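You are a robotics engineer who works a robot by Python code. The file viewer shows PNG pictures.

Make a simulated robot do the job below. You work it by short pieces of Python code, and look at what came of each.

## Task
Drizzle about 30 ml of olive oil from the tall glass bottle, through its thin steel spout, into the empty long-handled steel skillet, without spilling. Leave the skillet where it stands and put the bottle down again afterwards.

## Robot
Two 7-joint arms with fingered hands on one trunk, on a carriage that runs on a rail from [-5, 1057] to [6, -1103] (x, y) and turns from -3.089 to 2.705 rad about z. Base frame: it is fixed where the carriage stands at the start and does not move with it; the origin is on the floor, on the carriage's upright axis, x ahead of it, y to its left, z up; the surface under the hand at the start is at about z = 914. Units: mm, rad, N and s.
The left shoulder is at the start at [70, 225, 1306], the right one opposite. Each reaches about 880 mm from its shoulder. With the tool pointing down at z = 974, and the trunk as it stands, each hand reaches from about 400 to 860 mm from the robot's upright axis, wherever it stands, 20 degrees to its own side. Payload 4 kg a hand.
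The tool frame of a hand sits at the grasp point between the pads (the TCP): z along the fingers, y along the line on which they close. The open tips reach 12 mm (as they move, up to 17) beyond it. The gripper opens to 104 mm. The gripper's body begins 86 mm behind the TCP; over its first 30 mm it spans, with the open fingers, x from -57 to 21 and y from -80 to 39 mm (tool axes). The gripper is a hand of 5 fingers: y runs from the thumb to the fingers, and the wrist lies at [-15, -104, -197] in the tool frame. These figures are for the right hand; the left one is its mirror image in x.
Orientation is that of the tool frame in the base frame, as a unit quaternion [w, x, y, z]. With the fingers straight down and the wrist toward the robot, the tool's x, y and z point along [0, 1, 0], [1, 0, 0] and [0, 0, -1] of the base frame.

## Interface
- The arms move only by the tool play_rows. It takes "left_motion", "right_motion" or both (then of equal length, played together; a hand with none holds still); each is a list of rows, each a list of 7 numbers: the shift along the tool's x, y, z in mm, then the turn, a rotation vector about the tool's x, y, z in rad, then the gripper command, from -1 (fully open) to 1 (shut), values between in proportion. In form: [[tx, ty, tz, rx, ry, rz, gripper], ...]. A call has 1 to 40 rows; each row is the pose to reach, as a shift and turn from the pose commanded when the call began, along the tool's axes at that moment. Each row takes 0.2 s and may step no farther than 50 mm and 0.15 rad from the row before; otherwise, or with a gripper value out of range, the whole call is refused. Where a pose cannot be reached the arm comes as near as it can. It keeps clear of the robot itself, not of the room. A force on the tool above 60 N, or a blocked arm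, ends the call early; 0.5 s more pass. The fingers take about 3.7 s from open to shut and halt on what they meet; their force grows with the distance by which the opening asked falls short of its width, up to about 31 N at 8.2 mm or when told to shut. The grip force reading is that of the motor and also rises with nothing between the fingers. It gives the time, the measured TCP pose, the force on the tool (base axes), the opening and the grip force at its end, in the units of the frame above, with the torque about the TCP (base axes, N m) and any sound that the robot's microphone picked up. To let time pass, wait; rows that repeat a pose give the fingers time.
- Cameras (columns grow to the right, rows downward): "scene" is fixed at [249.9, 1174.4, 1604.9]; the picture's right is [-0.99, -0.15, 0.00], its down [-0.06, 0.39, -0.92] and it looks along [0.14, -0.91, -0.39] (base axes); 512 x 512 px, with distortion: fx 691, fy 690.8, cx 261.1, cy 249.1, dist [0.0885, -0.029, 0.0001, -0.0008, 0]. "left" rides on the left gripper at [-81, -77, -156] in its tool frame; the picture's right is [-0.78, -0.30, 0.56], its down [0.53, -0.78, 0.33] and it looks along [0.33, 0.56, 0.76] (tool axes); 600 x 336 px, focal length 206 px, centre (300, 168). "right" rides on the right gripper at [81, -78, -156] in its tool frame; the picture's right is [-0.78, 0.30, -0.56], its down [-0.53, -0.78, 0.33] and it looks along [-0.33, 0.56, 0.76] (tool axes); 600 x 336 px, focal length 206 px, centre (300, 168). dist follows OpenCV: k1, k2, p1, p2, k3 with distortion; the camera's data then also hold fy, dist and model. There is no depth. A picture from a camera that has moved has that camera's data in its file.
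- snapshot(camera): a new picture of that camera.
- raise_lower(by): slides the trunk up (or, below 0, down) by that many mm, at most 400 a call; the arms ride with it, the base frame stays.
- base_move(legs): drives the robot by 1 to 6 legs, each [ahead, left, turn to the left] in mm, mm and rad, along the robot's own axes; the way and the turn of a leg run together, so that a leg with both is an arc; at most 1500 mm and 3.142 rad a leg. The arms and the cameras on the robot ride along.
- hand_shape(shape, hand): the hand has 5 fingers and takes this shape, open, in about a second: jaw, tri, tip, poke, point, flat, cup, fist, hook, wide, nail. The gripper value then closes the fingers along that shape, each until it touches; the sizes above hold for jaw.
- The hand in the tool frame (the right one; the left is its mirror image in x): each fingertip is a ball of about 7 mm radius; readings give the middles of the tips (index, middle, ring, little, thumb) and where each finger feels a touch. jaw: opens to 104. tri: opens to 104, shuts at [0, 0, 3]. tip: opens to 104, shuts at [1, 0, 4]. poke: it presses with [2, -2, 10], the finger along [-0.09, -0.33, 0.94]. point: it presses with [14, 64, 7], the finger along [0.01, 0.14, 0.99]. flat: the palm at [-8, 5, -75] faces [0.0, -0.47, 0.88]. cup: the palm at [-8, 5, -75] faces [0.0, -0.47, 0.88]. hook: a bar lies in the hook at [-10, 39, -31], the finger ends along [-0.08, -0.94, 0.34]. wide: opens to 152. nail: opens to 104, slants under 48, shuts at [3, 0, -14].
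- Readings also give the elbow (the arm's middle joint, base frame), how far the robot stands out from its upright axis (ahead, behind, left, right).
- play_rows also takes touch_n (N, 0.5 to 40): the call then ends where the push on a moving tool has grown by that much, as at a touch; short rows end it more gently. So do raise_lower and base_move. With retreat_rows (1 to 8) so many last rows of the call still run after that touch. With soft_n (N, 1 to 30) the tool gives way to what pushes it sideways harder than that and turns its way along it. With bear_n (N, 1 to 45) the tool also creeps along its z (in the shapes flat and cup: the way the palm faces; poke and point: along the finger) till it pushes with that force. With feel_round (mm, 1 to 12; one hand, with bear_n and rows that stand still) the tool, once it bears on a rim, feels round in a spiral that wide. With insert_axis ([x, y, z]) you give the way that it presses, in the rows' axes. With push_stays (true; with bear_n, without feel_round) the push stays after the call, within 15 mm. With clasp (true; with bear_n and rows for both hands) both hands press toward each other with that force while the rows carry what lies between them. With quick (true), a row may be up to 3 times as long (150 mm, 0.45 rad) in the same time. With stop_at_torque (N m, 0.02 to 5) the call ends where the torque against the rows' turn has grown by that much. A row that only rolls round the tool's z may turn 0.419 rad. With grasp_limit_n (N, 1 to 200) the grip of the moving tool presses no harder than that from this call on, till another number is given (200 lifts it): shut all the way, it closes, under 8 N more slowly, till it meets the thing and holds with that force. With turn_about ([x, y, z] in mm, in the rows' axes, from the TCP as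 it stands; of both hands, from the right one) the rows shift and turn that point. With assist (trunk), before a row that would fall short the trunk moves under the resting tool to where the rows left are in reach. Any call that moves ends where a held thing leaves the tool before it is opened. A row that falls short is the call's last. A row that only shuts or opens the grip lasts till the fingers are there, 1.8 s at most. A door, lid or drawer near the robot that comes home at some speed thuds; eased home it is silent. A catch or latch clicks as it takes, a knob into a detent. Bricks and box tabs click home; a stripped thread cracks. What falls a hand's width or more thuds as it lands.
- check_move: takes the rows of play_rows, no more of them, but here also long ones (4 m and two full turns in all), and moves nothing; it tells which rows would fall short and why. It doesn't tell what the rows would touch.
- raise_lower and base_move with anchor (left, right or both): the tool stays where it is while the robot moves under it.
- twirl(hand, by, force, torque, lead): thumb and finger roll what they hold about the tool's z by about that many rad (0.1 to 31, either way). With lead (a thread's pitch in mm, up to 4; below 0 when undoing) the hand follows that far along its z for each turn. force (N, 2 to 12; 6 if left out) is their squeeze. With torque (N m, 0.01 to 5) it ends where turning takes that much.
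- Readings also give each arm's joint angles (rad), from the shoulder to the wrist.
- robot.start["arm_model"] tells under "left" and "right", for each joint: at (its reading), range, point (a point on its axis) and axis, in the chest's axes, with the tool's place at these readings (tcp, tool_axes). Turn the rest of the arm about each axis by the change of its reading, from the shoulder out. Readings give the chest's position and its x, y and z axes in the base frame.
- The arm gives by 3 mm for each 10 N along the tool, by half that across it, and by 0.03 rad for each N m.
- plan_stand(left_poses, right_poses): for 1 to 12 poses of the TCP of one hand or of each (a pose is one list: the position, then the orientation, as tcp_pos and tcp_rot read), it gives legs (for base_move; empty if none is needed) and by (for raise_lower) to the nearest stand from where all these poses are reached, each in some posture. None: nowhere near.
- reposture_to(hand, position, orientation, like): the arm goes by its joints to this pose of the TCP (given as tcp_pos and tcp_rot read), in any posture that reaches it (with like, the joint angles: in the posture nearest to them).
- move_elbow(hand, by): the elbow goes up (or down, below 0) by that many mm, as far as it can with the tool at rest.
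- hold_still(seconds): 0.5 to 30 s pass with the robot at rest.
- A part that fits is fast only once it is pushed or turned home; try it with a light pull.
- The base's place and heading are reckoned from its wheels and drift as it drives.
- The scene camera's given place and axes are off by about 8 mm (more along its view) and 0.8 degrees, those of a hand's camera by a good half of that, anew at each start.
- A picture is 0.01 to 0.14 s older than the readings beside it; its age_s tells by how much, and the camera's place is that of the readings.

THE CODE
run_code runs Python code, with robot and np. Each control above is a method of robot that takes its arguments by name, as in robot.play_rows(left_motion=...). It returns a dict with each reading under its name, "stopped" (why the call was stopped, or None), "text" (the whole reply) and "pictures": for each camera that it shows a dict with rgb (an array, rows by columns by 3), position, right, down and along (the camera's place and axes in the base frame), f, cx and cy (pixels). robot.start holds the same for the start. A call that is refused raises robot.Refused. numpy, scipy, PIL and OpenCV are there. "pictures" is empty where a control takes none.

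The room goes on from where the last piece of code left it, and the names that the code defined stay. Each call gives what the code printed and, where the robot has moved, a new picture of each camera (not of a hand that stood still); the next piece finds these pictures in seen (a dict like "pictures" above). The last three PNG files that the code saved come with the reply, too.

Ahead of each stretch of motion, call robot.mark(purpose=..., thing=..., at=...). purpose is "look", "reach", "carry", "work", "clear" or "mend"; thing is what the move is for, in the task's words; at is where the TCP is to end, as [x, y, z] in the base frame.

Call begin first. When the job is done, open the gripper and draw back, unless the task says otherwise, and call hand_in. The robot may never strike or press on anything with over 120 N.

Request:
begin()

```text
The code runs in /workdir/runs/start0.
time_s: 0.0
left_tcp_pos: [506.1, 118.2, 1302.7]
left_tcp_rot: [0.0, 0.707, 0.708, 0.001]
left_wrist_force: [-0.6, -0.6, -0.2]
left_wrist_torque: [0.04, 0.03, -0.01]
left_gripper_width: 103.7
left_finger_force: 0.1
left_shape: jaw
left_fingertips: [[-6.0, 58.0, 2.9], [11.0, 58.7, 3.4], [27.1, 60.6, 0.0], [42.9, 56.5, -19.6], [-0.4, -59.0, 2.3]]
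left_joint angles: [1.92, 0.7, -1.351, 1.984, 1.374, -1.682, 1.248]
left_elbow: [324.2, 428.4, 1403.3]
right_tcp_pos: [403.3, -327.7, 1266.5]
right_tcp_rot: [0.0, 0.707, 0.708, 0.0]
right_wrist_force: [-0.6, -0.5, 0.5]
right_wrist_torque: [0.02, -0.02, -0.03]
right_gripper_width: 104.0
right_finger_force: 0.1
right_shape: jaw
right_fingertips: [[6.1, 57.8, 3.1], [-11.4, 59.3, 3.3], [-28.0, 59.0, -0.1], [-43.7, 57.2, -19.0], [0.5, -58.7, 1.9]]
right_joint angles: [0.337, 2.119, 0.003, 2.313, -1.375, 0.979, -2.37]
right_elbow: [32.3, -513.2, 1479.1]
trunk travel left (down, up): [-801.0, 139.0]
robot x, y, heading: [-3.8, -0.8, -0.004]
stands out: [582.0, 228.0, 1278.0, 1324.0]
chest position: [-0.1, 0.5, 1304.9]
chest axes: [[1.0, 0.0, 0.0], [0.0, 1.0, 0.0], [0.0, 0.0, 1.0]]
at 0 s; pictures: scene, right, left
```

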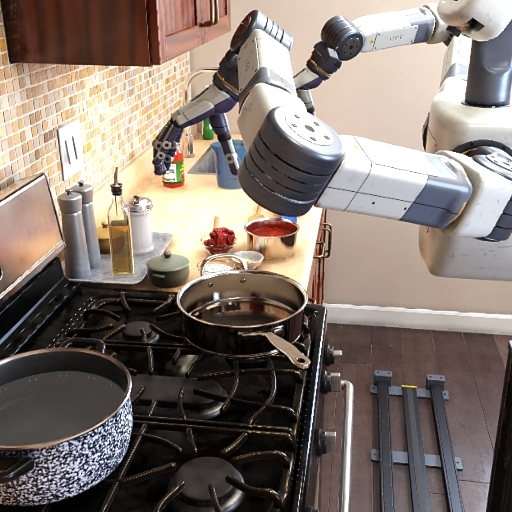

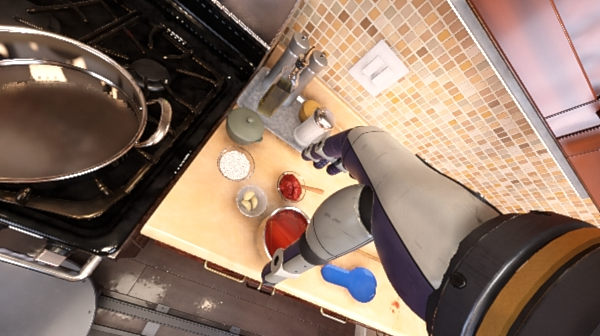

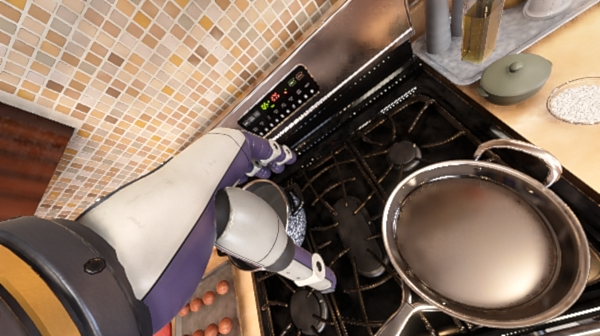

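```python
import cv2, json
from PIL import Image
S=robot.start
print(S.keys())
print(S['arm_model'])
for k,p in S['pictures'].items():
    print(k,{a:b for a,b in p.items() if a!='rgb'})
def crop(p,box,sc,name,grid=10):
    im=Image.fromarray(p['rgb']).crop(box).resize(((box[2]-box[0])*sc,(box[3]-box[1])*sc),Image.BICUBIC)
    a=np.array(im)
    if grid:
        for x in range(-(-box[0]//grid)*grid,box[2],grid):
            X=int((x-box[0]+.5)*sc); cv2.line(a,(X,0),(X,8),(0,255,0),1); 
            if x%(2*grid)==0: cv2.putText(a,str(x),(X-10,20),0,.35,(0,255,0),1)
        for y in range(-(-box[1]//grid)*grid,box[3],grid):
            Y=int((y-box[1]+.5)*sc); cv2.line(a,(0,Y),(8,Y),(0,255,0),1);
            if y%(2*grid)==0: cv2.putText(a,str(y),(10,Y+4),0,.35,(0,255,0),1)
    Image.fromarray(a).save(name)
P0=S['pictures']
crop(P0['scene'],(40,150,200,310),6,'a.png')
crop(P0['right'],(210,15,360,165),6,'b.png')
crop(P0['left'],(400,0,600,140),5,'c.png')
```

```text
dict_keys(['stopped', 'text', 'time_s', 'left_tcp_pos', 'left_tcp_rot', 'left_wrist_force', 'left_wrist_torque', 'left_gripper_width', 'left_finger_force', 'left_shape', 'left_fingertips', 'left_joint angles', 'left_elbow', 'right_tcp_pos', 'right_tcp_rot', 'right_wrist_force', 'right_wrist_torque', 'right_gripper_width', 'right_finger_force', 'right_shape', 'right_fingertips', 'right_joint angles', 'right_elbow', 'trunk travel left (down, up)', 'robot x, y, heading', 'stands out', 'chest position', 'chest axes', 'pictures', 'arm_model'])
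{'left': {'at': [1.91986, 0.70075, -1.35176, 1.98392, 1.37375, -1.68285, 1.24843], 'range': [[-1.15192, 2.96706], [-0.40143, 2.56563], [-2.56563, 2.56563], [0.03491, 2.51327], [-2.86234, 2.86234], [-2.00713, 2.00713], [-3.00197, 3.00197]], 'point': [[70.0, 155.0, 0.0], [70.0, 225.0, 0.0], [143.2, 290.8, 26.7], [324.5, 429.3, 97.3], [360.8, 338.6, 134.0], [401.1, 133.6, 194.8], [434.1, 133.6, 150.8]], 'axis': [[0.0, -1.0, 0.0], [-0.342, 0.0, 0.9397], [-0.7183, -0.6447, -0.2615], [0.4655, -0.1662, -0.8693], [-0.1851, 0.9422, -0.2792], [-0.7576, -0.3178, -0.5702], [-0.6014, 0.0, 0.799]], 'slides': [False, False, False, False, False, False, False], 'tcp': [505.4, 118.6, -2.5], 'tool_axes': [[-0.0008, 1.0, -0.0006], [1.0, 0.0008, -0.0006], [-0.0006, -0.0006, -1.0]]}, 'right': {'at': [0.33615, 2.11848, 0.00384, 2.31256, -1.37514, 0.9793, -2.36998], 'range': [[-1.15192, 2.96706], [-0.40143, 2.56563], [-2.56563, 2.56563], [0.03491, 2.51327], [-2.86234, 2.86234], [-2.00713, 2.00713], [-3.00197, 3.00197]], 'point': [[70.0, -155.0, 0.0], [70.0, -225.0, 0.0], [52.4, -312.1, 50.1], [30.4, -515.2, 173.8], [123.7, -468.6, 176.7], [300.2, -342.8, 157.8], [333.4, -342.8, 113.9]], 'axis': [[0.0, -1.0, 0.0], [-0.944, 0.0, -0.3298], [-0.1717, -0.8538, 0.4915], [-0.2852, 0.5207, 0.8047], [0.8113, 0.5782, -0.0866], [-0.5561, 0.7174, -0.4197], [0.6022, -0.0003, -0.7983]], 'slides': [False, False, False, False, False, False, False], 'tcp': [404.8, -327.8, -39.4], 'tool_axes': [[0.0008, 1.0, 0.0003], [1.0, -0.0008, 0.0005], [0.0005, 0.0003, -1.0]]}}
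scene {'position': array([ 249.9, 1174.4, 1604.9]), 'right': array([-0.9886, -0.1505,  0.    ]), 'down': array([-0.0591,  0.3883, -0.9196]), 'along': array([ 0.1384, -0.9092, -0.3928]), 'f': 691.0, 'cx': 261.1, 'cy': 249.1, 'fy': 690.8, 'dist': array([ 0.0885, -0.029 ,  0.0001, -0.0008,  0.    ]), 'model': 'radial', 'age_s': 0.112}
right {'position': array([ 327.9, -246.4, 1421.6]), 'right': array([ 0.2961, -0.7764,  0.5563]), 'down': array([-0.7774, -0.5343, -0.3318]), 'along': array([ 0.5548, -0.3342, -0.7618]), 'f': 205.9, 'cx': 300.0, 'cy': 168.0, 'age_s': 0.101}
left {'position': array([ 427.2,   37.9, 1459.1]), 'right': array([-0.2947, -0.7771, -0.556 ]), 'down': array([-0.7778,  0.5331, -0.3328]), 'along': array([ 0.555 ,  0.3345, -0.7616]), 'f': 205.9, 'cx': 300.0, 'cy': 168.0, 'age_s': 0.098}
at 0 s; pictures: a.png, b.png, c.png
```

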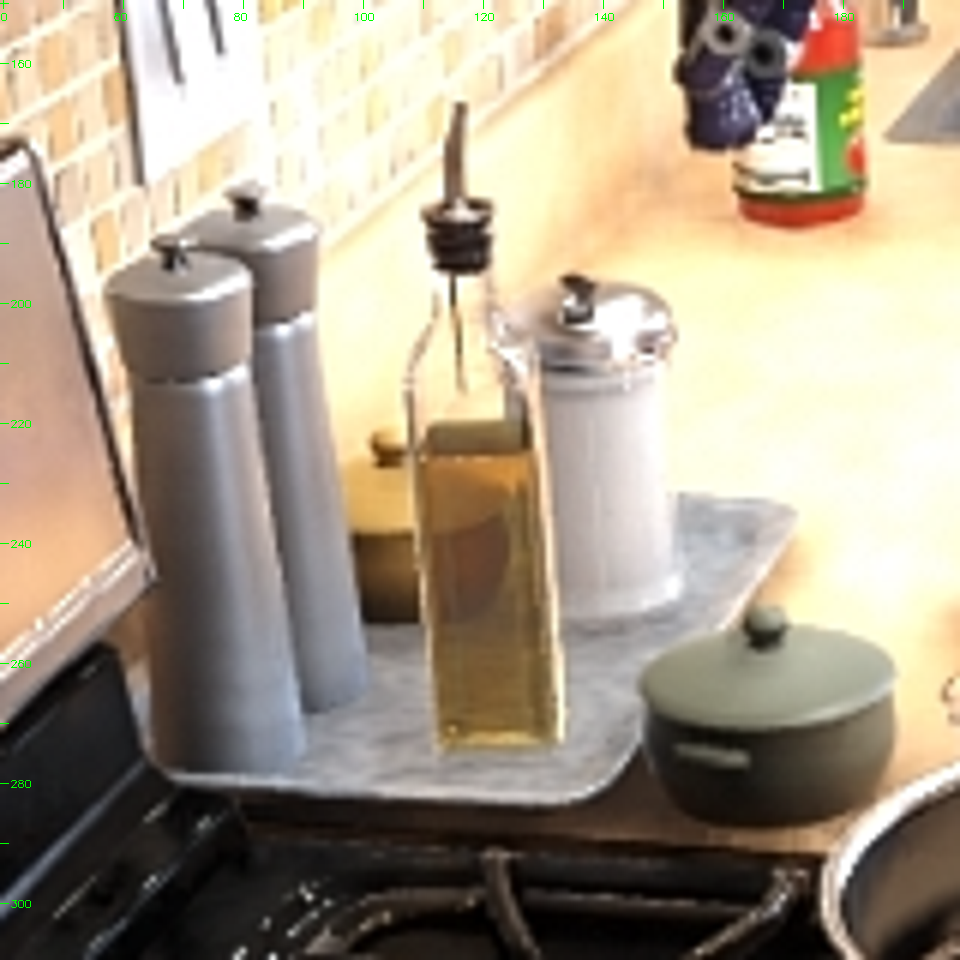

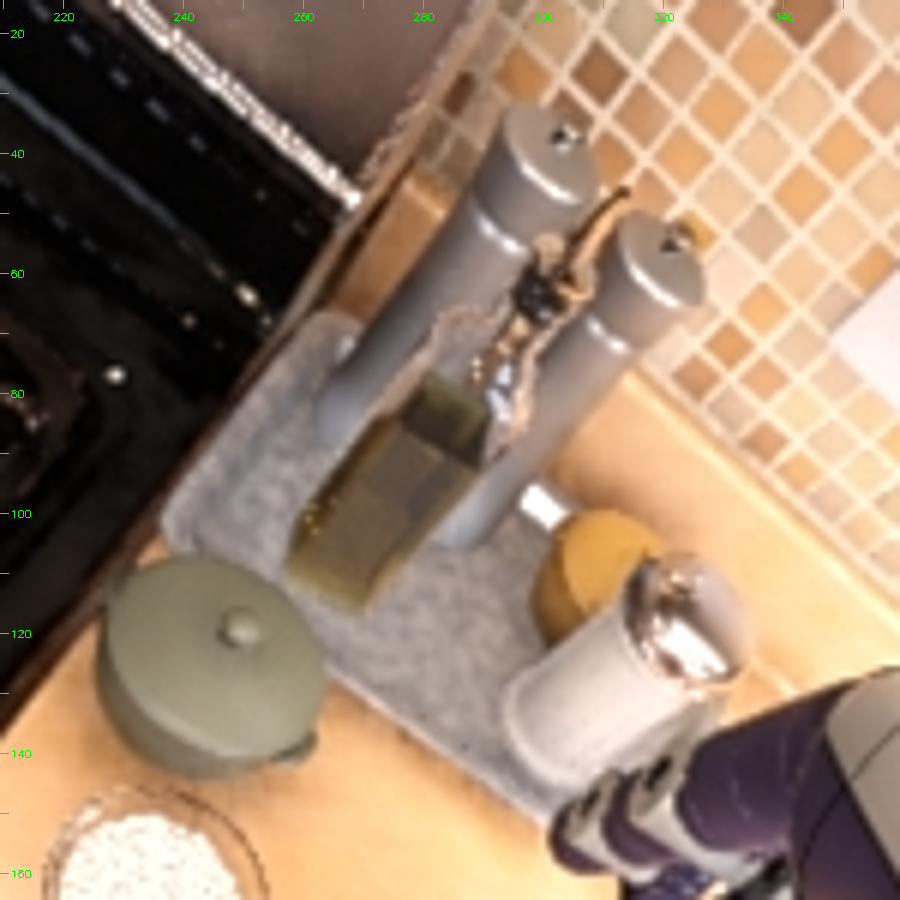

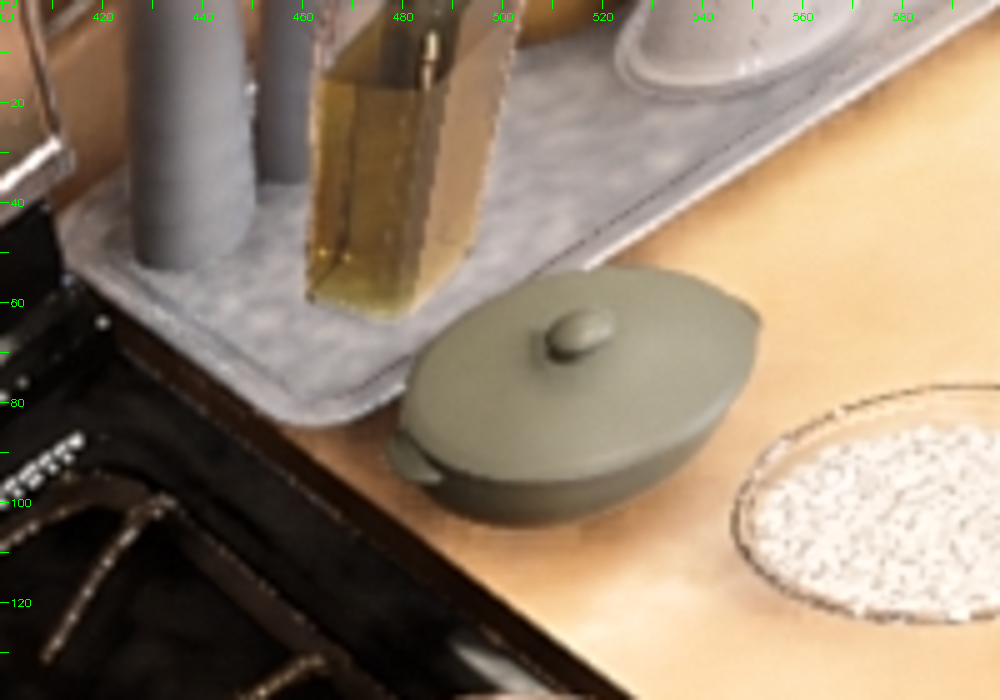

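```python
from scipy.spatial.transform import Rotation as R
def ray(p,u,v):
    if 'dist' in p and p['dist'] is not None:
        K=np.array([[p['f'],0,p['cx']],[0,p.get('fy',p['f']),p['cy']],[0,0,1]])
        x,y=cv2.undistortPoints(np.array([[[u,v]]],float),K,np.array(p['dist']))[0,0]
    else: x,y=(u-p['cx'])/p['f'],(v-p['cy'])/p['f']
    d=np.array(p['along'])+x*np.array(p['right'])+y*np.array(p['down'])
    return np.array(p['position'],float),d/np.linalg.norm(d)
def proj(p,X):
    X=np.atleast_2d(X)-np.array(p['position'])
    z=X@np.array(p['along']);x=X@np.array(p['right'])/z;y=X@np.array(p['down'])/z
    if 'dist' in p and p['dist'] is not None:
        k1,k2,p1,p2,k3=p['dist'];r=x*x+y*y;s=1+k1*r+k2*r*r+k3*r**3
        x,y=x*s+2*p1*x*y+p2*(r+2*x*x),y*s+p1*(r+2*y*y)+2*p2*x*y
    return np.c_[p['cx']+p['f']*x,p['cy']+p.get('fy',p['f'])*y]
def tri(obs):
    A=np.zeros((3,3));b=np.zeros(3);rs=[ray(*o) for o in obs]
    for o,d in rs:
        M=np.eye(3)-np.outer(d,d);A+=M;b+=M@o
    X=np.linalg.solve(A,b)
    return X.round(1),[round(float(np.linalg.norm(np.cross(X-o,d))),1) for o,d in rs]
def onz(p,u,v,z):
    o,d=ray(p,u,v);return (o+d*(z-o[2])/d[2]).round(1)
sc,rr,ll=P0['scene'],P0['right'],P0['left']
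for n,o in dict(tip=[(sc,116.2,166.3),(rr,313.7,46.2)],knob=[(sc,167,253),(rr,249.5,119.3),(ll,516,66)],m1=[(sc,68.5,190.5),(rr,303.5,37)],m2=[(sc,80,182),(rr,322.5,54.3)],stopper=[(sc,116,190),(rr,298.5,64)],
  sugar=[(sc,138,200),(rr,324,117)],bcorner=[(sc,133,274.5),(rr,257,109),(ll,480,64)],bcorner2=[(sc,112.5,275),(ll,460.5,59)]).items(): print(n,tri(o))
for z in (914,920,925):
  print(z,onz(rr,257,109,z),onz(rr,270,117,z),onz(ll,480,64,z),onz(ll,460.5,59,z),onz(ll,494,50,z),onz(sc,133,274.5,z),onz(sc,112.5,275,z))
crop(sc,(160,240,330,390),6,'a.png')
crop(rr,(0,10,200,200),5,'b.png')
crop(ll,(360,120,600,336),4,'c.png')
```

```text
tip (array([ 806. , -278. , 1167.7]), [8.6, 8.6])
knob (array([ 690.9, -261.6,  967.9]), [6.9, 7.1, 9.5])
m1 (array([ 912.3, -249.8, 1113. ]), [7.7, 7.7])
m2 (array([ 913.2, -317.3, 1113.4]), [9.0, 9.0])
stopper (array([ 810.2, -276. , 1109.3]), [6.0, 6.0])
sugar (array([ 813.6, -428.8, 1032.4]), [5.8, 5.8])
bcorner (array([ 781.7, -264.5,  908.8]), [11.2, 12.5, 10.5])
bcorner2 (array([ 834.7, -269.9,  891.1]), [2.8, 2.8])
914 [ 791.9 -258.7  914. ] [ 797.8 -305.6  914. ] [ 775.7 -272.2  914. ] [ 821.5 -258.2  914. ] [ 787.2 -312.2  914. ] [ 766.4 -230.4  914. ] [ 812.5 -220.7  914. ]
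920 [ 786.5 -258.5  920. ] [ 792.3 -304.9  920. ] [ 771.9 -268.8  920. ] [ 817.2 -255.   920. ] [ 783.3 -308.4  920. ] [ 761.9 -218.2  920. ] [ 807.6 -208.6  920. ]
925 [ 781.9 -258.4  925. ] [ 787.6 -304.3  925. ] [ 768.7 -265.9  925. ] [ 813.6 -252.2  925. ] [ 780.  -305.2  925. ] [ 758.2 -208.   925. ] [ 803.6 -198.5  925. ]
at 0 s; pictures: a.png, b.png, c.png
```

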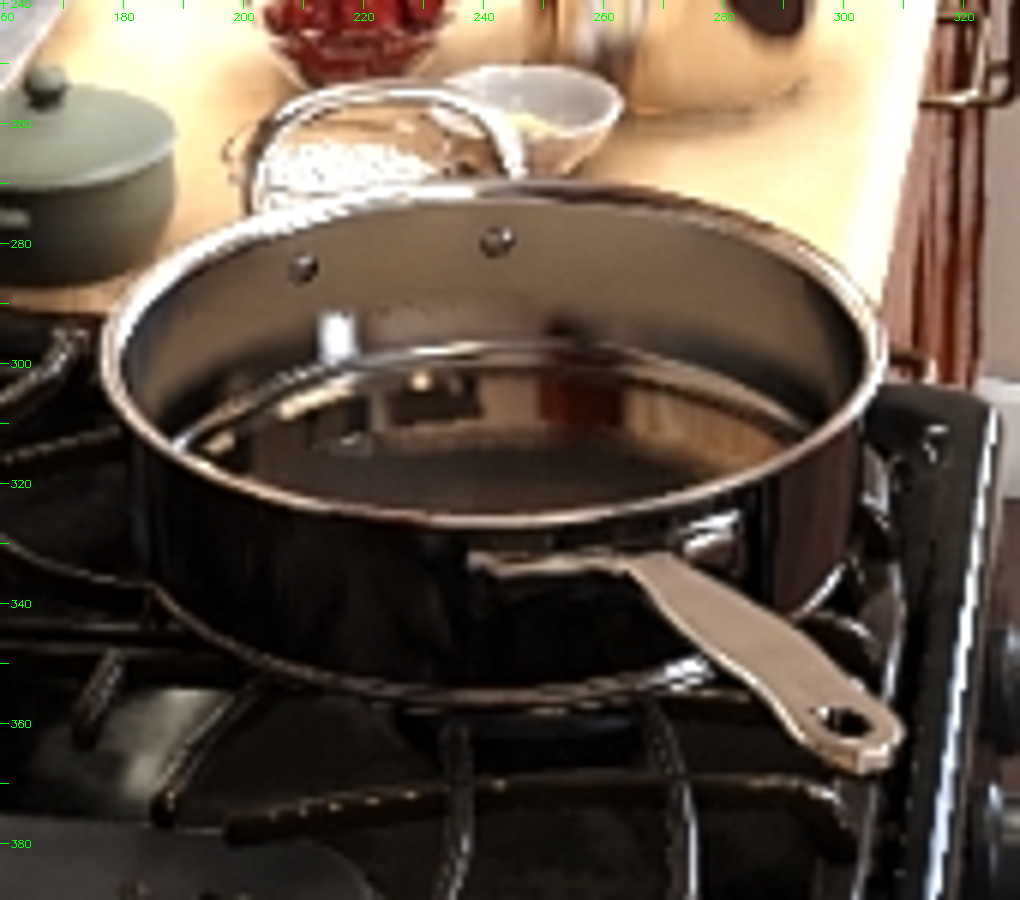

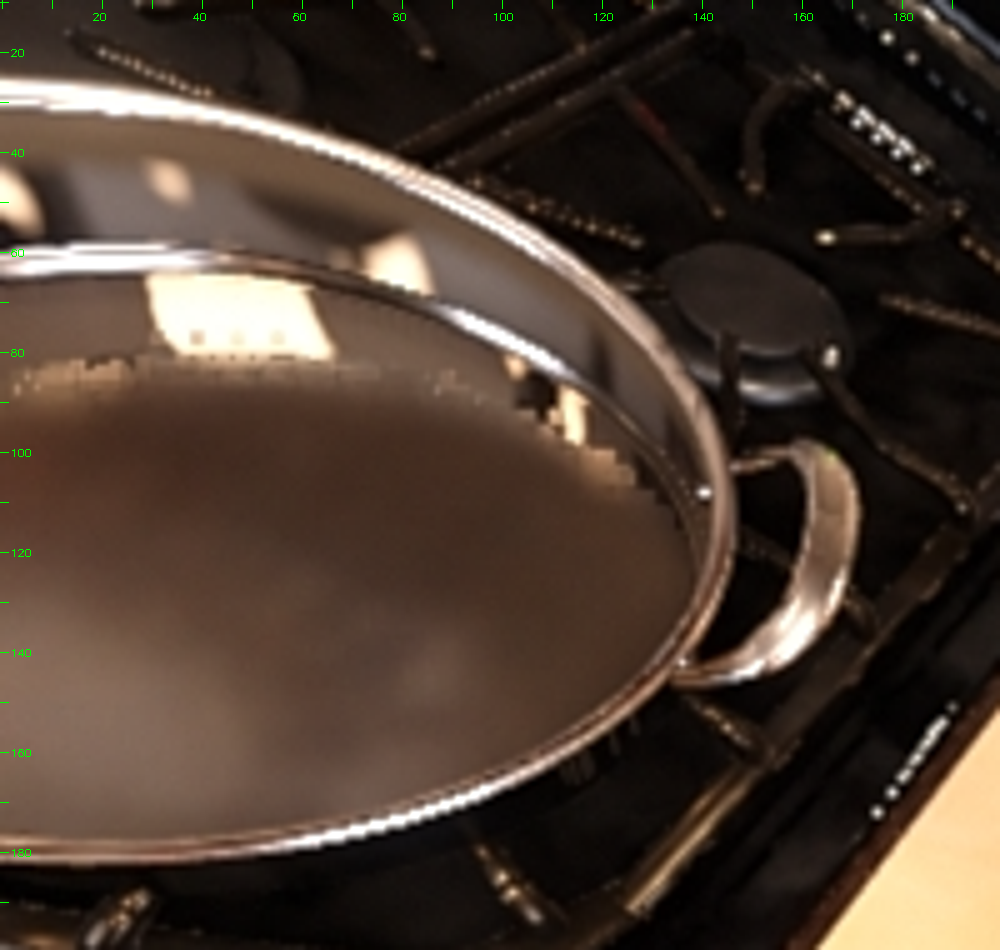

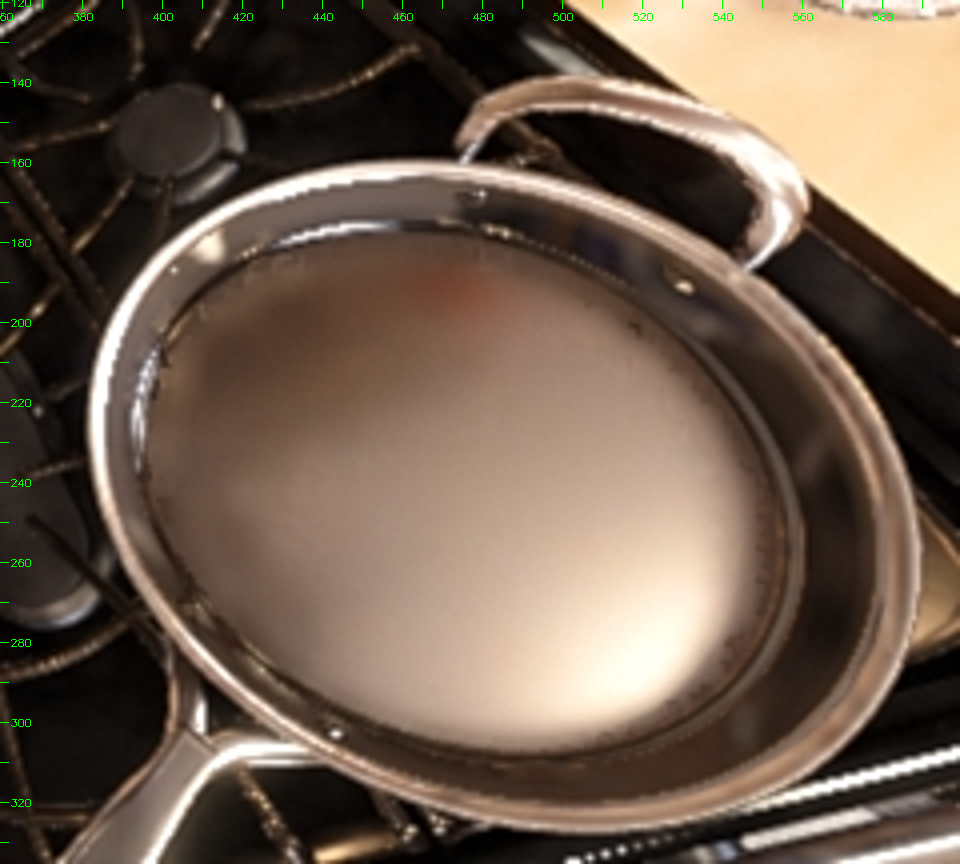

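```python
from scipy.optimize import least_squares
def adj(p,d):
    q=dict(p);Rm=R.from_rotvec(d[3:6]).as_matrix()
    q['position']=np.array(p['position'])+d[:3]
    for k in('right','down','along'): q[k]=Rm@np.array(p[k])
    return q
LM=dict(tip=[('s',116.2,166.3),('r',313.7,46.2)],knob=[('s',167,253),('r',249.5,119.3),('l',516,66)],m1=[('s',68.5,190.5),('r',303.5,37)],m2=[('s',80,182),('r',322.5,54.3)],stopper=[('s',116,190),('r',298.5,64)],
  sugar=[('s',138,200),('r',324,117)],bcorner=[('s',133,274.5),('r',257,109),('l',480,64)],bcorner2=[('s',112.5,275),('l',460.5,59)],
  burner=[('s',137.5,327.5),('r',149.5,69.5),('l',402,152)],riv1=[('s',210,284),('r',140.5,108),('l',477.5,168)],riv2=[('s',242,279.5),('l',529,190)])
rim=dict(s=[(176.5,299),(307.5,300),(245,327.5),(250,269.5),(200,321.5),(290,319),(200,276.3),(290,277.3)],r=[(0,25.5),(40,29),(80,40.5),(120,66),(140,90),(147,112),(134,145),(100,167),(60,179),(20,182)],l=[(381,226),(390,191),(420,166.5),(460,159),(500,163.5),(547,187),(575,215),(589.5,258),(580,294),(550,320),(506,327.5),(460,320),(420,297),(390,260)])
C0=dict(s=sc,r=rr,l=ll);names=list(LM)
def cams(x): return {k:adj(C0[k],x[6*i:6*i+6]) for i,k in enumerate('srl')}
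def res(x):
    C=cams(x);r=[]
    r+=list(x[0:3]/7)+list(x[3:6]/.009)+list(x[6:9]/3.5)+list(x[9:12]/.006)+list(x[12:15]/3.5)+list(x[15:18]/.006)
    for i,n in enumerate(names):
        X=x[22+3*i:25+3*i]
        for c,u,v in LM[n]: r+=list((proj(C[c],X)[0]-[u,v])/.8)
    for c in rim:
        for u,v in rim[c]:
            o,d=ray(C[c],u,v);X=o+d*(x[20]-o[2])/d[2];r.append((np.hypot(*(X[:2]-x[18:20]))-x[21])/2.5)
    return np.array(r)
x0=np.r_[np.zeros(18),520,0,1000,140,np.concatenate([tri([(C0[c],u,v) for c,u,v in LM[n]])[0] for n in names])]
so=least_squares(res,x0,loss='soft_l1');x=so.x
np.set_printoptions(suppress=True,precision=3,linewidth=150)
print(x[:18].reshape(3,6),'rim',x[18:22],so.cost)
for i,n in enumerate(names):print(n,x[22+3*i:25+3*i])
C=cams(x);print(res(x).round(1))
s1,r1,l1=C['s'],C['r'],C['l']
for z in (914,920,925):
  print(z,onz(r1,257,109,z),onz(r1,270,117,z),onz(l1,480,64,z),onz(l1,460.5,59,z),onz(l1,494,50,z),onz(s1,133,274.5,z),onz(s1,112.5,275,z))
crop(sc,(0,0,512,512),2,'a.png',grid=20)
crop(rr,(0,0,600,336),2,'b.png',grid=20)
crop(ll,(0,0,600,336),2,'c.png',grid=20)
```

```text
[[-0.78  -1.168  2.975 -0.013 -0.001 -0.005]
 [-0.786 -0.301  2.067 -0.     0.001  0.   ]
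 [ 0.999  0.597 -3.47   0.    -0.002  0.002]] rim [ 457.043    1.008 1020.872  126.12 ] 11.310456803315926
tip [ 791.251 -277.907 1185.563]
knob [ 678.659 -255.354  989.855]
m1 [ 896.985 -250.814 1131.042]
m2 [ 896.505 -316.04  1132.381]
stopper [ 794.995 -275.963 1128.62 ]
sugar [ 794.702 -421.386 1057.439]
bcorner [ 766.879 -260.793  928.771]
bcorner2 [ 810.461 -246.833  929.392]
burner [673.252  -8.281 930.338]
riv1 [ 539.349  -83.886 1000.922]
riv2 [ 475.92  -113.075 1001.65 ]
[-0.1 -0.2  0.4 -1.4 -0.1 -0.6 -0.2 -0.1  0.6 -0.   0.2  0.   0.3  0.2 -1.   0.1 -0.3  0.3 -0.1 -0.2 -0.2  0.2 -0.2  0.1 -0.3 -0.1  0.2 -0.1  0.1
  0.2  0.2 -0.2 -0.1 -0.2 -0.2  0.2  0.4  0.7  0.6 -0.5  0.4  0.5  0.5 -0.5 -0.8 -0.7 -1.3  3.6 -0.1 -0.1 -0.  -0.   0.   0.   0.  -0.1  0.1  0.1
 -0.2  0.1 -0.  -0.2  0.1  0.1 -0.1  0.1  1.1  0.  -0.2 -0.4 -0.4 -0.5 -0.6 -0.7 -0.2  0.7 -0.1  0.5 -1.4  0.1  0.9 -0.7 -0.6  0.1  0.5 -0.1 -0.1
 -0.5 -0.1  1.   1.  -0.   0.4  0.   0.2 -0.2 -0.1  0.3 -0.   0.6  0.3 -0.2]
914 [ 792.2 -259.   914. ] [ 798.1 -306.1  914. ] [ 776.1 -269.1  914. ] [ 821.7 -255.2  914. ] [ 787.6 -308.9  914. ] [ 775.5 -288.9  914. ] [ 823.1 -279.   914. ]
920 [ 786.7 -258.8  920. ] [ 792.5 -305.4  920. ] [ 772.2 -265.7  920. ] [ 817.3 -251.9  920. ] [ 783.6 -305.1  920. ] [ 771.  -276.3  920. ] [ 818.1 -266.5  920. ]
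925 [ 782.1 -258.7  925. ] [ 787.9 -304.8  925. ] [ 769.  -262.8  925. ] [ 813.7 -249.2  925. ] [ 780.3 -301.8  925. ] [ 767.2 -265.7  925. ] [ 814. -256.  925.]
at 0 s; pictures: a.png, b.png, c.png
```

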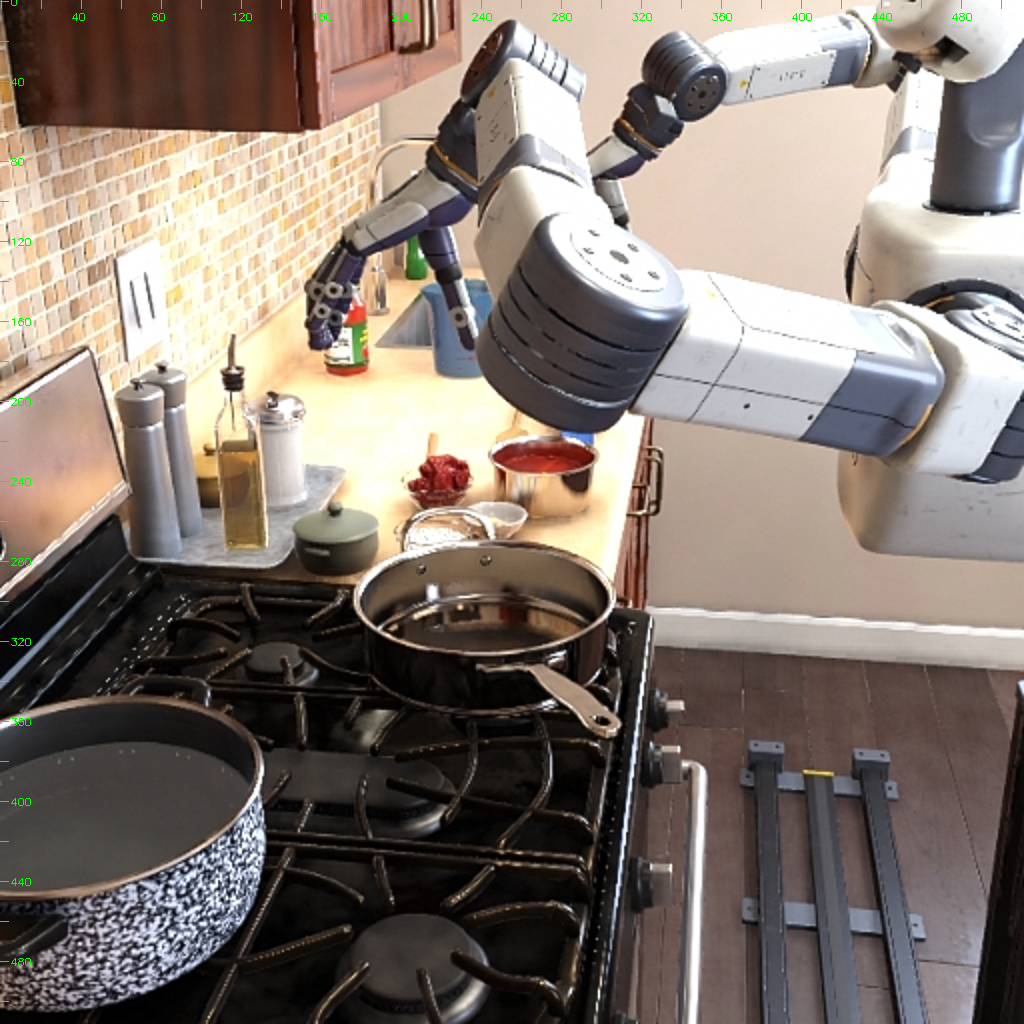

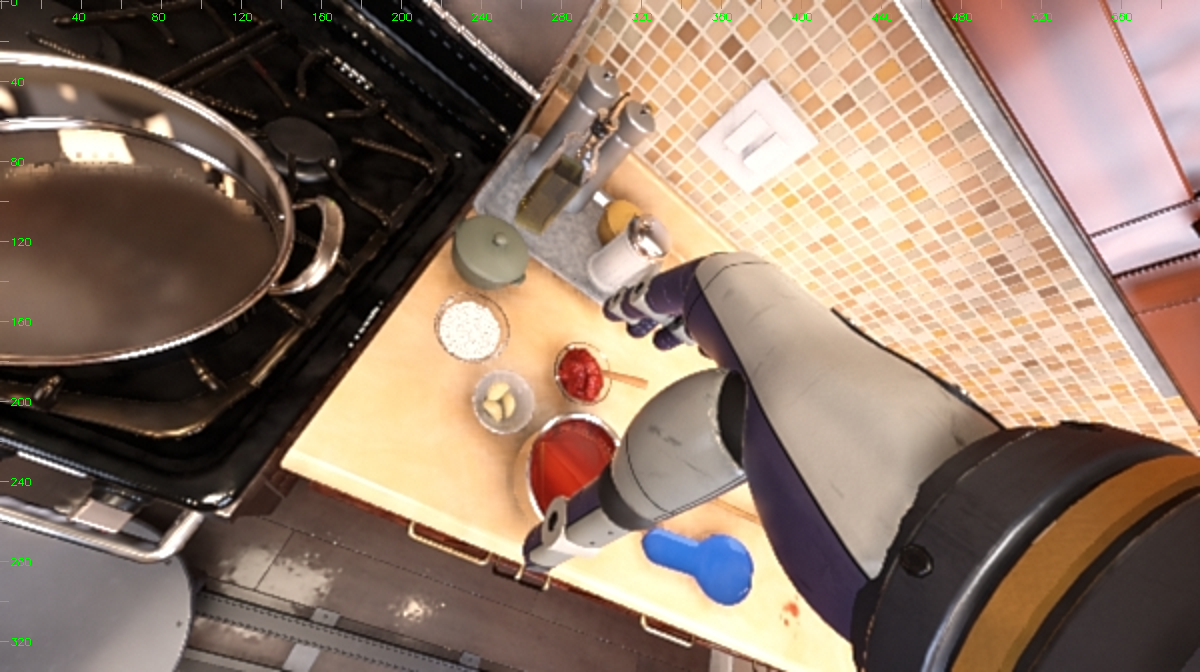

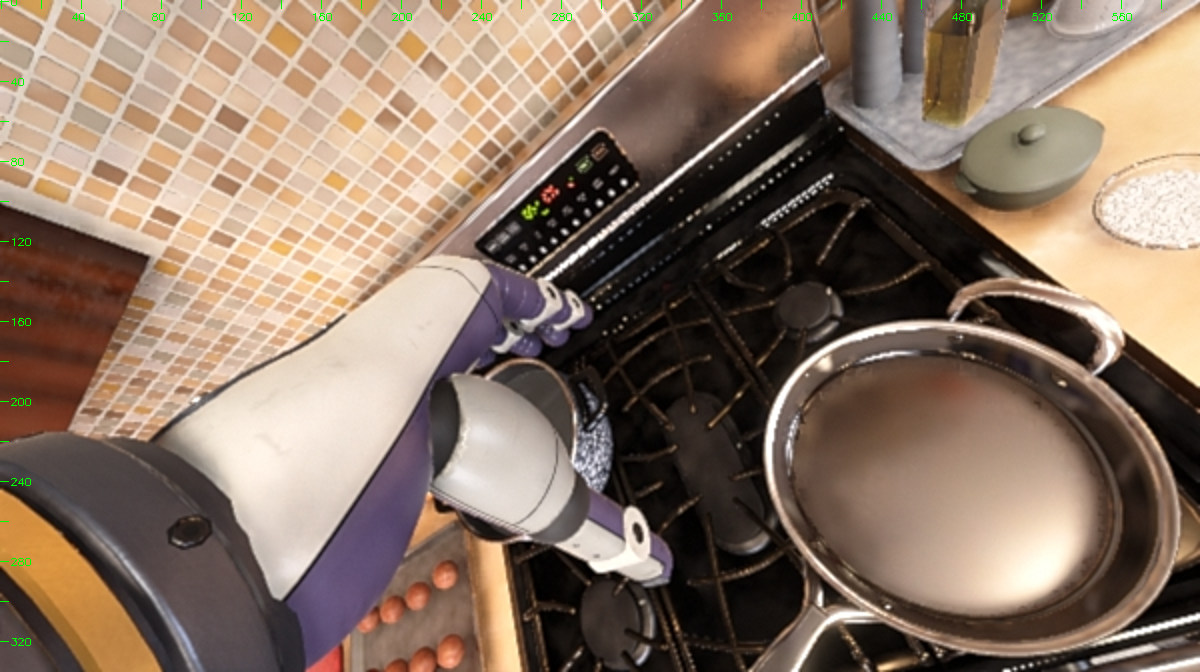

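```python
def q2R(q): return R.from_quat([q[1],q[2],q[3],q[0]])
def R2q(r): x,y,z,w=r.as_quat(); return [w,x,y,z]
def gR(h,p):
    h,p=np.radians([h,p])
    z=np.array([np.cos(p)*np.cos(h),np.cos(p)*np.sin(h),-np.sin(p)]);y=np.array([np.sin(h),-np.cos(h),0]);return R.from_matrix(np.c_[np.cross(y,z),y,z])
def rows_of(cur,poses,g):
    p0,R0=cur;gs=np.broadcast_to(g,len(poses))
    return [[*map(float,R0.inv().apply(p-p0)),*map(float,(R0.inv()*r).as_rotvec()),float(gg)] for (p,r),gg in zip(poses,gs)]
cur=(np.array(S['right_tcp_pos']),q2R(S['right_tcp_rot']))
AM=S['arm_model']['right']
def fk(q,chest=np.array([0,0,1305.])):
    Rm=np.eye(3);t=np.zeros(3);pts=[]
    for i in range(7):
        p=np.array(AM['point'][i]);a=np.array(AM['axis'][i]);a=a/np.linalg.norm(a)
        pts.append(Rm@p+t+chest)
        Ri=R.from_rotvec(a*(q[i]-AM['at'][i])).as_matrix()
        t=t+Rm@(p-Ri@p);Rm=Rm@Ri
    return Rm@np.array(AM['tcp'])+t+chest,R.from_matrix(Rm@np.array(AM['tool_axes']).T),np.array(pts)
lo,hi=np.array(AM['range']).T
def ik(p,r,q0):
    f=lambda q:(lambda P,Q,_:np.r_[P-p,300*(Q*r.inv()).as_rotvec(),3*(q-q0)])(*fk(q))
    s=least_squares(f,np.clip(q0,lo+.011,hi-.011),bounds=(lo+.01,hi-.01));return s.x,np.linalg.norm(s.fun[:6])
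def interp(a,b,n,smooth=False):
    out=[];rv=(b[1]*a[1].inv()).as_rotvec()
    for i in range(1,n+1):
        s=i/n
        if smooth: s=s*s*(3-2*s)
        out.append((a[0]+s*(b[0]-a[0]),R.from_rotvec(s*rv)*a[1]))
    return out
# cabinet
for xw in (970,):
    o,d=ray(s1,10,62);X=o+d*(xw-o[0])/d[0];print('cab back',X, onz(s1,159,64,X[2]),onz(s1,230,29,X[2]))
print('saucepan',tri([(s1,272,227),(r1,289,235)]))
# heights on the bottle
for v,u in((225.5,119),(220,119),(213,118),(203,117),(194,116),(183,115.5)):
    o,d=ray(s1,u,v);print(v,[ (o+d*(yy-o[1])/d[1]).round(0) for yy in(-255,-277,-299)])
G=(np.array([800,-277,1036.]),gR(11,20))
PRE=(G[0]-120*G[1].apply([0,0,1])+[0,0,15],G[1])
LIFT=(G[0]+[0,0,130],G[1])
tipT=G[1].inv().apply([0,0,148.])
def pour(h,phi,t,tip):
    a=np.radians(h+phi);ax=np.array([-np.sin(a),np.cos(a),0])
    r=R.from_rotvec(ax*np.radians(t))*gR(h,20)
    return (np.array(tip)-r.apply(tipT),r)
for h in (30,50,70):
    seq=[PRE,G,LIFT,pour(h,58,40,[480,-40,1250]),pour(h,58,75,[462,-5,1130]),pour(h,58,100,[460,0,1075]),pour(h,58,130,[460,0,1065])]
    q=np.array(S['right_joint angles']);a=cur;print('h',h)
    allp=[]
    for b in seq:
        for p in interp(a,b,5): q,e=ik(*p,q);allp.append(p)
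        a=b;pts=fk(q)[2];print(b[0].round(),q.round(2),round(e,1),'elb',pts[3].round(),'w',pts[5].round(),pts[6].round())
    print(robot.check_move(right_motion=rows_of(cur,allp,-1))['text'])
```

```text
cab back [ 970.    -208.822 1414.293] [ 670.1 -249.6 1414.3] [  676.3 -1066.5  1414.3]
saucepan (array([ 464. , -473.4,  986.1]), [1.8, 1.8])
225.5 [array([ 788., -255., 1052.]), array([ 796., -277., 1043.]), array([ 804., -299., 1035.])]
220 [array([ 787., -255., 1065.]), array([ 795., -277., 1057.]), array([ 803., -299., 1049.])]
213 [array([ 788., -255., 1082.]), array([ 796., -277., 1074.]), array([ 804., -299., 1066.])]
203 [array([ 788., -255., 1106.]), array([ 796., -277., 1098.]), array([ 804., -299., 1091.])]
194 [array([ 788., -255., 1127.]), array([ 797., -277., 1120.]), array([ 805., -299., 1113.])]
183 [array([ 787., -255., 1153.]), array([ 796., -277., 1146.]), array([ 804., -299., 1139.])]
h 30
[ 689. -299. 1092.] [-1.14  2.56  0.48  1.85 -2.84  1.24  0.63] 21.0 elb [ 340. -405. 1409.] w [ 475. -247. 1165.] [ 522. -270. 1148.]
[ 800. -277. 1036.] [-1.14  2.56  0.49  1.64 -2.79  0.9   0.51] 114.3 elb [ 340. -405. 1409.] w [ 533. -279. 1186.] [ 580. -297. 1164.]
[ 800. -277. 1166.] [-1.14  2.56  0.7   1.56 -2.67  1.02  0.28] 43.6 elb [ 340. -402. 1412.] w [ 564. -244. 1246.] [ 612. -265. 1229.]
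[ 477. -135. 1137.] [-1.14  2.56  0.79  2.5  -2.85  1.85 -0.18] 55.0 elb [ 341. -401. 1413.] w [ 289. -143. 1230.] [ 341. -157. 1217.]
[ 457. -148. 1092.] [-1.14  2.56  0.77  2.5  -2.85  1.91 -0.74] 108.6 elb [ 341. -401. 1413.] w [ 289. -146. 1226.] [ 340. -163. 1215.]
[ 455. -146. 1101.] [-1.14  2.56  0.85  2.5  -2.85  1.94 -1.22] 132.0 elb [ 341. -400. 1414.] w [ 290. -136. 1241.] [ 342. -152. 1232.]
[ 456. -113. 1160.] [-1.14  2.56  1.07  2.5  -2.85  1.91 -1.92] 143.9 elb [ 340. -398. 1418.] w [ 287. -112. 1285.] [ 341. -121. 1280.]
right hand would fall short: row 4, 5, 6, 7, 8, 9, 10, 11, 12, 13, 14, 15, 16, 17, 18, 19, 20, 21, 22, 23, 24, 25, 26, 27, 28, 29, 30, 31, 32, 33, 34, 35 (row 4: joint 1, 5 at its end (1 is at the shoulder); short by 43.0 mm and 0.227 rad; another posture of the arm reaches the last pose; with assist the robot looks for a place from which the rows are in reach)
right fingertips at the last pose, as now bent (base frame): [[494.0, -81.0, 1193.0], [490.0, -92.0, 1206.0], [482.0, -99.0, 1219.0], [461.0, -97.0, 1232.0], [427.0, -146.0, 1121.0]]
h 50
[ 689. -299. 1092.] [-1.14  2.56  0.48  1.85 -2.84  1.24  0.63] 21.0 elb [ 340. -405. 1409.] w [ 475. -247. 1165.] [ 522. -270. 1148.]
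[ 800. -277. 1036.] [-1.14  2.56  0.49  1.64 -2.79  0.9   0.51] 114.3 elb [ 340. -405. 1409.] w [ 533. -279. 1186.] [ 580. -297. 1164.]
[ 800. -277. 1166.] [-1.14  2.56  0.7   1.56 -2.67  1.02  0.28] 43.6 elb [ 340. -402. 1412.] w [ 564. -244. 1246.] [ 612. -265. 1229.]
[ 509. -130. 1137.] [-1.04  2.56  0.79  2.48 -2.85  1.57 -0.29] 64.7 elb [ 328. -401. 1441.] w [ 303. -143. 1253.] [ 356. -146. 1236.]
[ 506. -141. 1092.] [-1.12  2.56  0.86  2.46 -2.85  1.68 -0.9 ] 117.6 elb [ 338. -400. 1420.] w [ 304. -133. 1247.] [ 357. -139. 1232.]
[ 505. -139. 1101.] [-1.09  2.56  0.91  2.49 -2.85  1.69 -1.34] 142.8 elb [ 334. -400. 1430.] w [ 297. -128. 1265.] [ 350. -132. 1253.]
[ 495. -108. 1160.] [-1.04  2.56  1.06  2.5  -2.85  1.62 -1.95] 146.5 elb [ 328. -398. 1444.] w [ 289. -113. 1304.] [ 343. -109. 1297.]
right hand would fall short: row 4, 5, 6, 7, 8, 9, 10, 11, 12, 13, 14, 15, 16, 17, 18, 19, 20, 21, 22, 23, 24, 25, 26, 27, 28, 29, 30, 31, 32, 33, 34, 35 (row 4: joint 1, 5 at its end (1 is at the shoulder); short by 43.0 mm and 0.227 rad; another posture of the arm reaches the last pose; with assist the robot looks for a place from which the rows are in reach)
right fingertips at the last pose, as now bent (base frame): [[520.0, -66.0, 1193.0], [520.0, -76.0, 1206.0], [514.0, -87.0, 1219.0], [495.0, -92.0, 1232.0], [479.0, -149.0, 1121.0]]
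h 70
[ 689. -299. 1092.] [-1.14  2.56  0.48  1.85 -2.84  1.24  0.63] 21.0 elb [ 340. -405. 1409.] w [ 475. -247. 1165.] [ 522. -270. 1148.]
[ 800. -277. 1036.] [-1.14  2.56  0.49  1.64 -2.79  0.9   0.51] 114.3 elb [ 340. -405. 1409.] w [ 533. -279. 1186.] [ 580. -297. 1164.]
[ 800. -277. 1166.] [-1.14  2.56  0.7   1.56 -2.67  1.02  0.28] 43.6 elb [ 340. -402. 1412.] w [ 564. -244. 1246.] [ 612. -265. 1229.]
[ 539. -115. 1137.] [-1.14  2.09  1.    2.31 -2.85  0.75 -0.92] 87.6 elb [ 242. -511. 1372.] w [ 373. -232. 1284.] [ 420. -212. 1264.]
[ 550. -118. 1092.] [-1.14  2.23  1.01  2.28 -2.85  0.88 -1.4 ] 148.9 elb [ 276. -483. 1388.] w [ 381. -198. 1285.] [ 429. -181. 1265.]
[ 550. -115. 1101.] [-1.14  2.2   1.07  2.31 -2.85  0.85 -1.84] 173.2 elb [ 269. -490. 1385.] w [ 372. -198. 1302.] [ 421. -178. 1284.]
[ 530.  -89. 1160.] [-1.14  2.15  1.22  2.43 -2.85  0.84 -2.39] 170.5 elb [ 257. -498. 1383.] w [ 335. -191. 1334.] [ 382. -164. 1323.]
right hand would fall short: row 4, 5, 6, 7, 8, 9, 10, 11, 12, 13, 14, 15, 16, 17, 18, 19, 20, 21, 22, 23, 24, 25, 26, 27, 28, 29, 30, 31, 32, 33, 34, 35 (row 4: joint 1, 5 at its end (1 is at the shoulder); short by 43.0 mm and 0.227 rad; another posture of the arm reaches the last pose; with assist the robot looks for a place from which the rows are in reach)
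right fingertips at the last pose, as now bent (base frame): [[539.0, -42.0, 1193.0], [542.0, -52.0, 1206.0], [541.0, -63.0, 1219.0], [524.0, -75.0, 1232.0], [529.0, -134.0, 1121.0]]
at 0 s; pictures: scene
```

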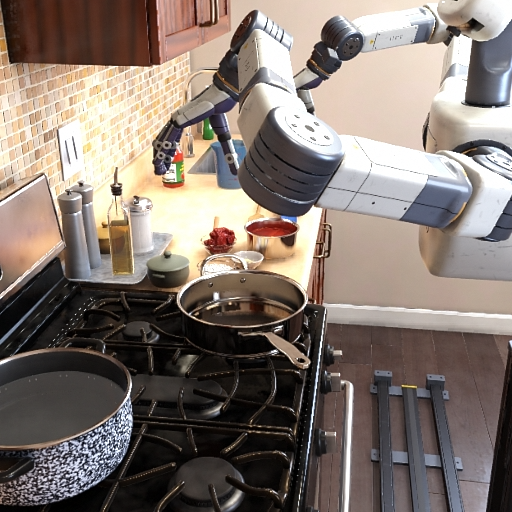

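```python
AX=np.array(AM['axis']);AX/=np.linalg.norm(AX,axis=1)[:,None];PT=np.array(AM['point']);AT=np.array(AM['at']);TA=R.from_matrix(np.array(AM['tool_axes']).T).as_matrix()
KK=[np.array([[0,-a[2],a[1]],[a[2],0,-a[0]],[-a[1],a[0],0]]) for a in AX]
def fk2(q,chest):
    Rm=np.eye(3);t=np.zeros(3);pts=[];ax=[]
    for i in range(7):
        pts.append(Rm@PT[i]+t+chest);ax.append(Rm@AX[i]);d=q[i]-AT[i]
        Ri=np.eye(3)+np.sin(d)*KK[i]+(1-np.cos(d))*KK[i]@KK[i]
        t=t+Rm@(PT[i]-Ri@PT[i]);Rm=Rm@Ri
    return Rm@np.array(AM['tcp'])+t+chest,Rm@TA,np.array(pts),np.array(ax)
CH=np.array([0,0,1305.])
def ik2(p,r,q0,chest=CH,it=30):
    q=np.array(q0,float);Rt=r.as_matrix()
    for _ in range(it):
        P,Q,pts,ax=fk2(q,chest);e=np.r_[(p-P)/300,R.from_matrix(Rt@Q.T).as_rotvec()]
        n=np.linalg.norm(e)
        if n<1e-3:break
        J=np.r_[np.cross(ax,P-pts).T/300,ax.T]
        for k in range(2):
            dq=J.T@np.linalg.solve(J@J.T+.002*np.eye(6),e*min(1,.5/n))
            bad=((q+dq<lo+.03)|(q+dq>hi-.03))
            if not bad.any() or k:break
            J[:,bad]*=.05
        q=np.clip(q+dq,lo+.03,hi-.03)
    return q,n*300
qs=np.array(S['right_joint angles']);rng=np.random.default_rng(0);sol=[]
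for i in range(300):
    q,e=ik2(*PRE,rng.uniform(lo,hi),it=60)
    if e<1 and all(np.abs(q-s).max()>.25 for s in sol): sol.append(q)
sol.sort(key=lambda q:np.linalg.norm(q-qs))
h=45
seq=[G,LIFT,pour(h,58,40,[480,-40,1250]),pour(h,58,75,[462,-5,1130]),pour(h,58,100,[460,0,1075]),pour(h,58,130,[460,0,1065])]
for q0 in sol:
    q=q0;a=PRE;em=0;mg=9
    for b in seq:
        for p in interp(a,b,6): q,e=ik2(*p,q);em=max(em,e);mg=min(mg,(q-lo).min(),(hi-q).min())
        a=b
    dev=max(np.linalg.norm(fk2(qs+s*(q0-qs),CH)[0]-(cur[0]+s*(PRE[0]-cur[0]))) for s in np.linspace(0,1,11))
    print(q0.round(2),'d',round(np.linalg.norm(q0-qs),2),'elb',fk2(q0,CH)[2][3].round(),'dev',round(dev),'err',round(em,1),'mg',round(mg,2),q.round(2))
```

```text
[ 1.59  0.81 -2.1   1.8   0.1  -1.38 -2.89] d 4.0 elb [ 317. -459. 1300.] dev 126 err 335.2 mg 0.03 [ 2.25 -0.37 -2.54  2.48  0.95 -1.98 -2.97]
[ 1.81  0.68 -2.42  1.8   0.22 -1.34 -2.67] d 4.28 elb [ 339. -429. 1354.] dev 118 err 335.2 mg 0.03 [ 2.25 -0.37 -2.54  2.48  0.95 -1.98 -2.97]
[ 0.34 -0.06  0.08  1.8   2.57  0.91 -1.38] d 4.65 elb [ 202. -205.  992.] dev 385 err 0.1 mg 0.04 [ 0.07  0.42 -0.78  2.39  2.05  0.89 -2.92]
[ 0.38  0.33 -0.27  1.8   2.66  1.13 -0.95] d 4.68 elb [ 208. -331. 1012.] dev 358 err 0.2 mg 0.04 [ 0.43  0.64 -1.15  2.39  2.08  1.25 -2.7 ]
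[ 0.38 -0.28  0.27  1.8   2.57  0.79 -1.64] d 4.72 elb [ 209. -137. 1007.] dev 409 err 0.2 mg 0.04 [ 0.01  0.37 -0.72  2.39  2.06  0.82 -2.96]
[ 0.57  0.66 -0.68  1.8   2.81  1.28 -0.57] d 4.88 elb [ 232. -422. 1080.] dev 340 err 0.2 mg 0.04 [ 0.66  0.7  -1.37  2.39  2.12  1.41 -2.6 ]
[ 0.4  -0.35  0.34  1.8  -0.56 -0.75  1.4 ] d 4.94 elb [ 214. -114. 1017.] dev 322 err 0.2 mg 0.04 [-0.12  0.19 -0.58  2.39 -1.02 -0.62  0.  ]
[ 0.35 -0.15  0.15  1.8  -0.57 -0.86  1.66] d 5.07 elb [ 204. -177.  996.] dev 288 err 0.1 mg 0.04 [-0.    0.35 -0.7   2.39 -1.08 -0.8   0.16]
[ 0.35  0.18 -0.14  1.8  -0.52 -1.05  2.03] d 5.31 elb [ 203. -284.  997.] dev 251 err 0.2 mg 0.04 [ 0.29  0.58 -1.    2.39 -1.08 -1.12  0.37]
[ 0.49  0.56 -0.53  1.8  -0.38 -1.24  2.44] d 5.66 elb [ 223. -396. 1053.] dev 220 err 0.2 mg 0.04 [ 0.68  0.7  -1.4   2.39 -1.02 -1.43  0.56]
[ 0.75  0.78 -0.96  1.8  -0.23 -1.34  2.77] d 6.02 elb [ 251. -454. 1129.] dev 196 err 0.2 mg 0.04 [ 1.08  0.69 -1.8   2.39 -0.92 -1.7   0.73]
[ 0.98  0.86 -1.28  1.8  -0.14 -1.37  2.95] d 6.26 elb [ 270. -470. 1178.] dev 183 err 0.2 mg 0.03 [ 1.33  0.62 -2.06  2.39 -0.81 -1.87  0.89]
at 0 s; pictures: none, as the robot has not moved
```

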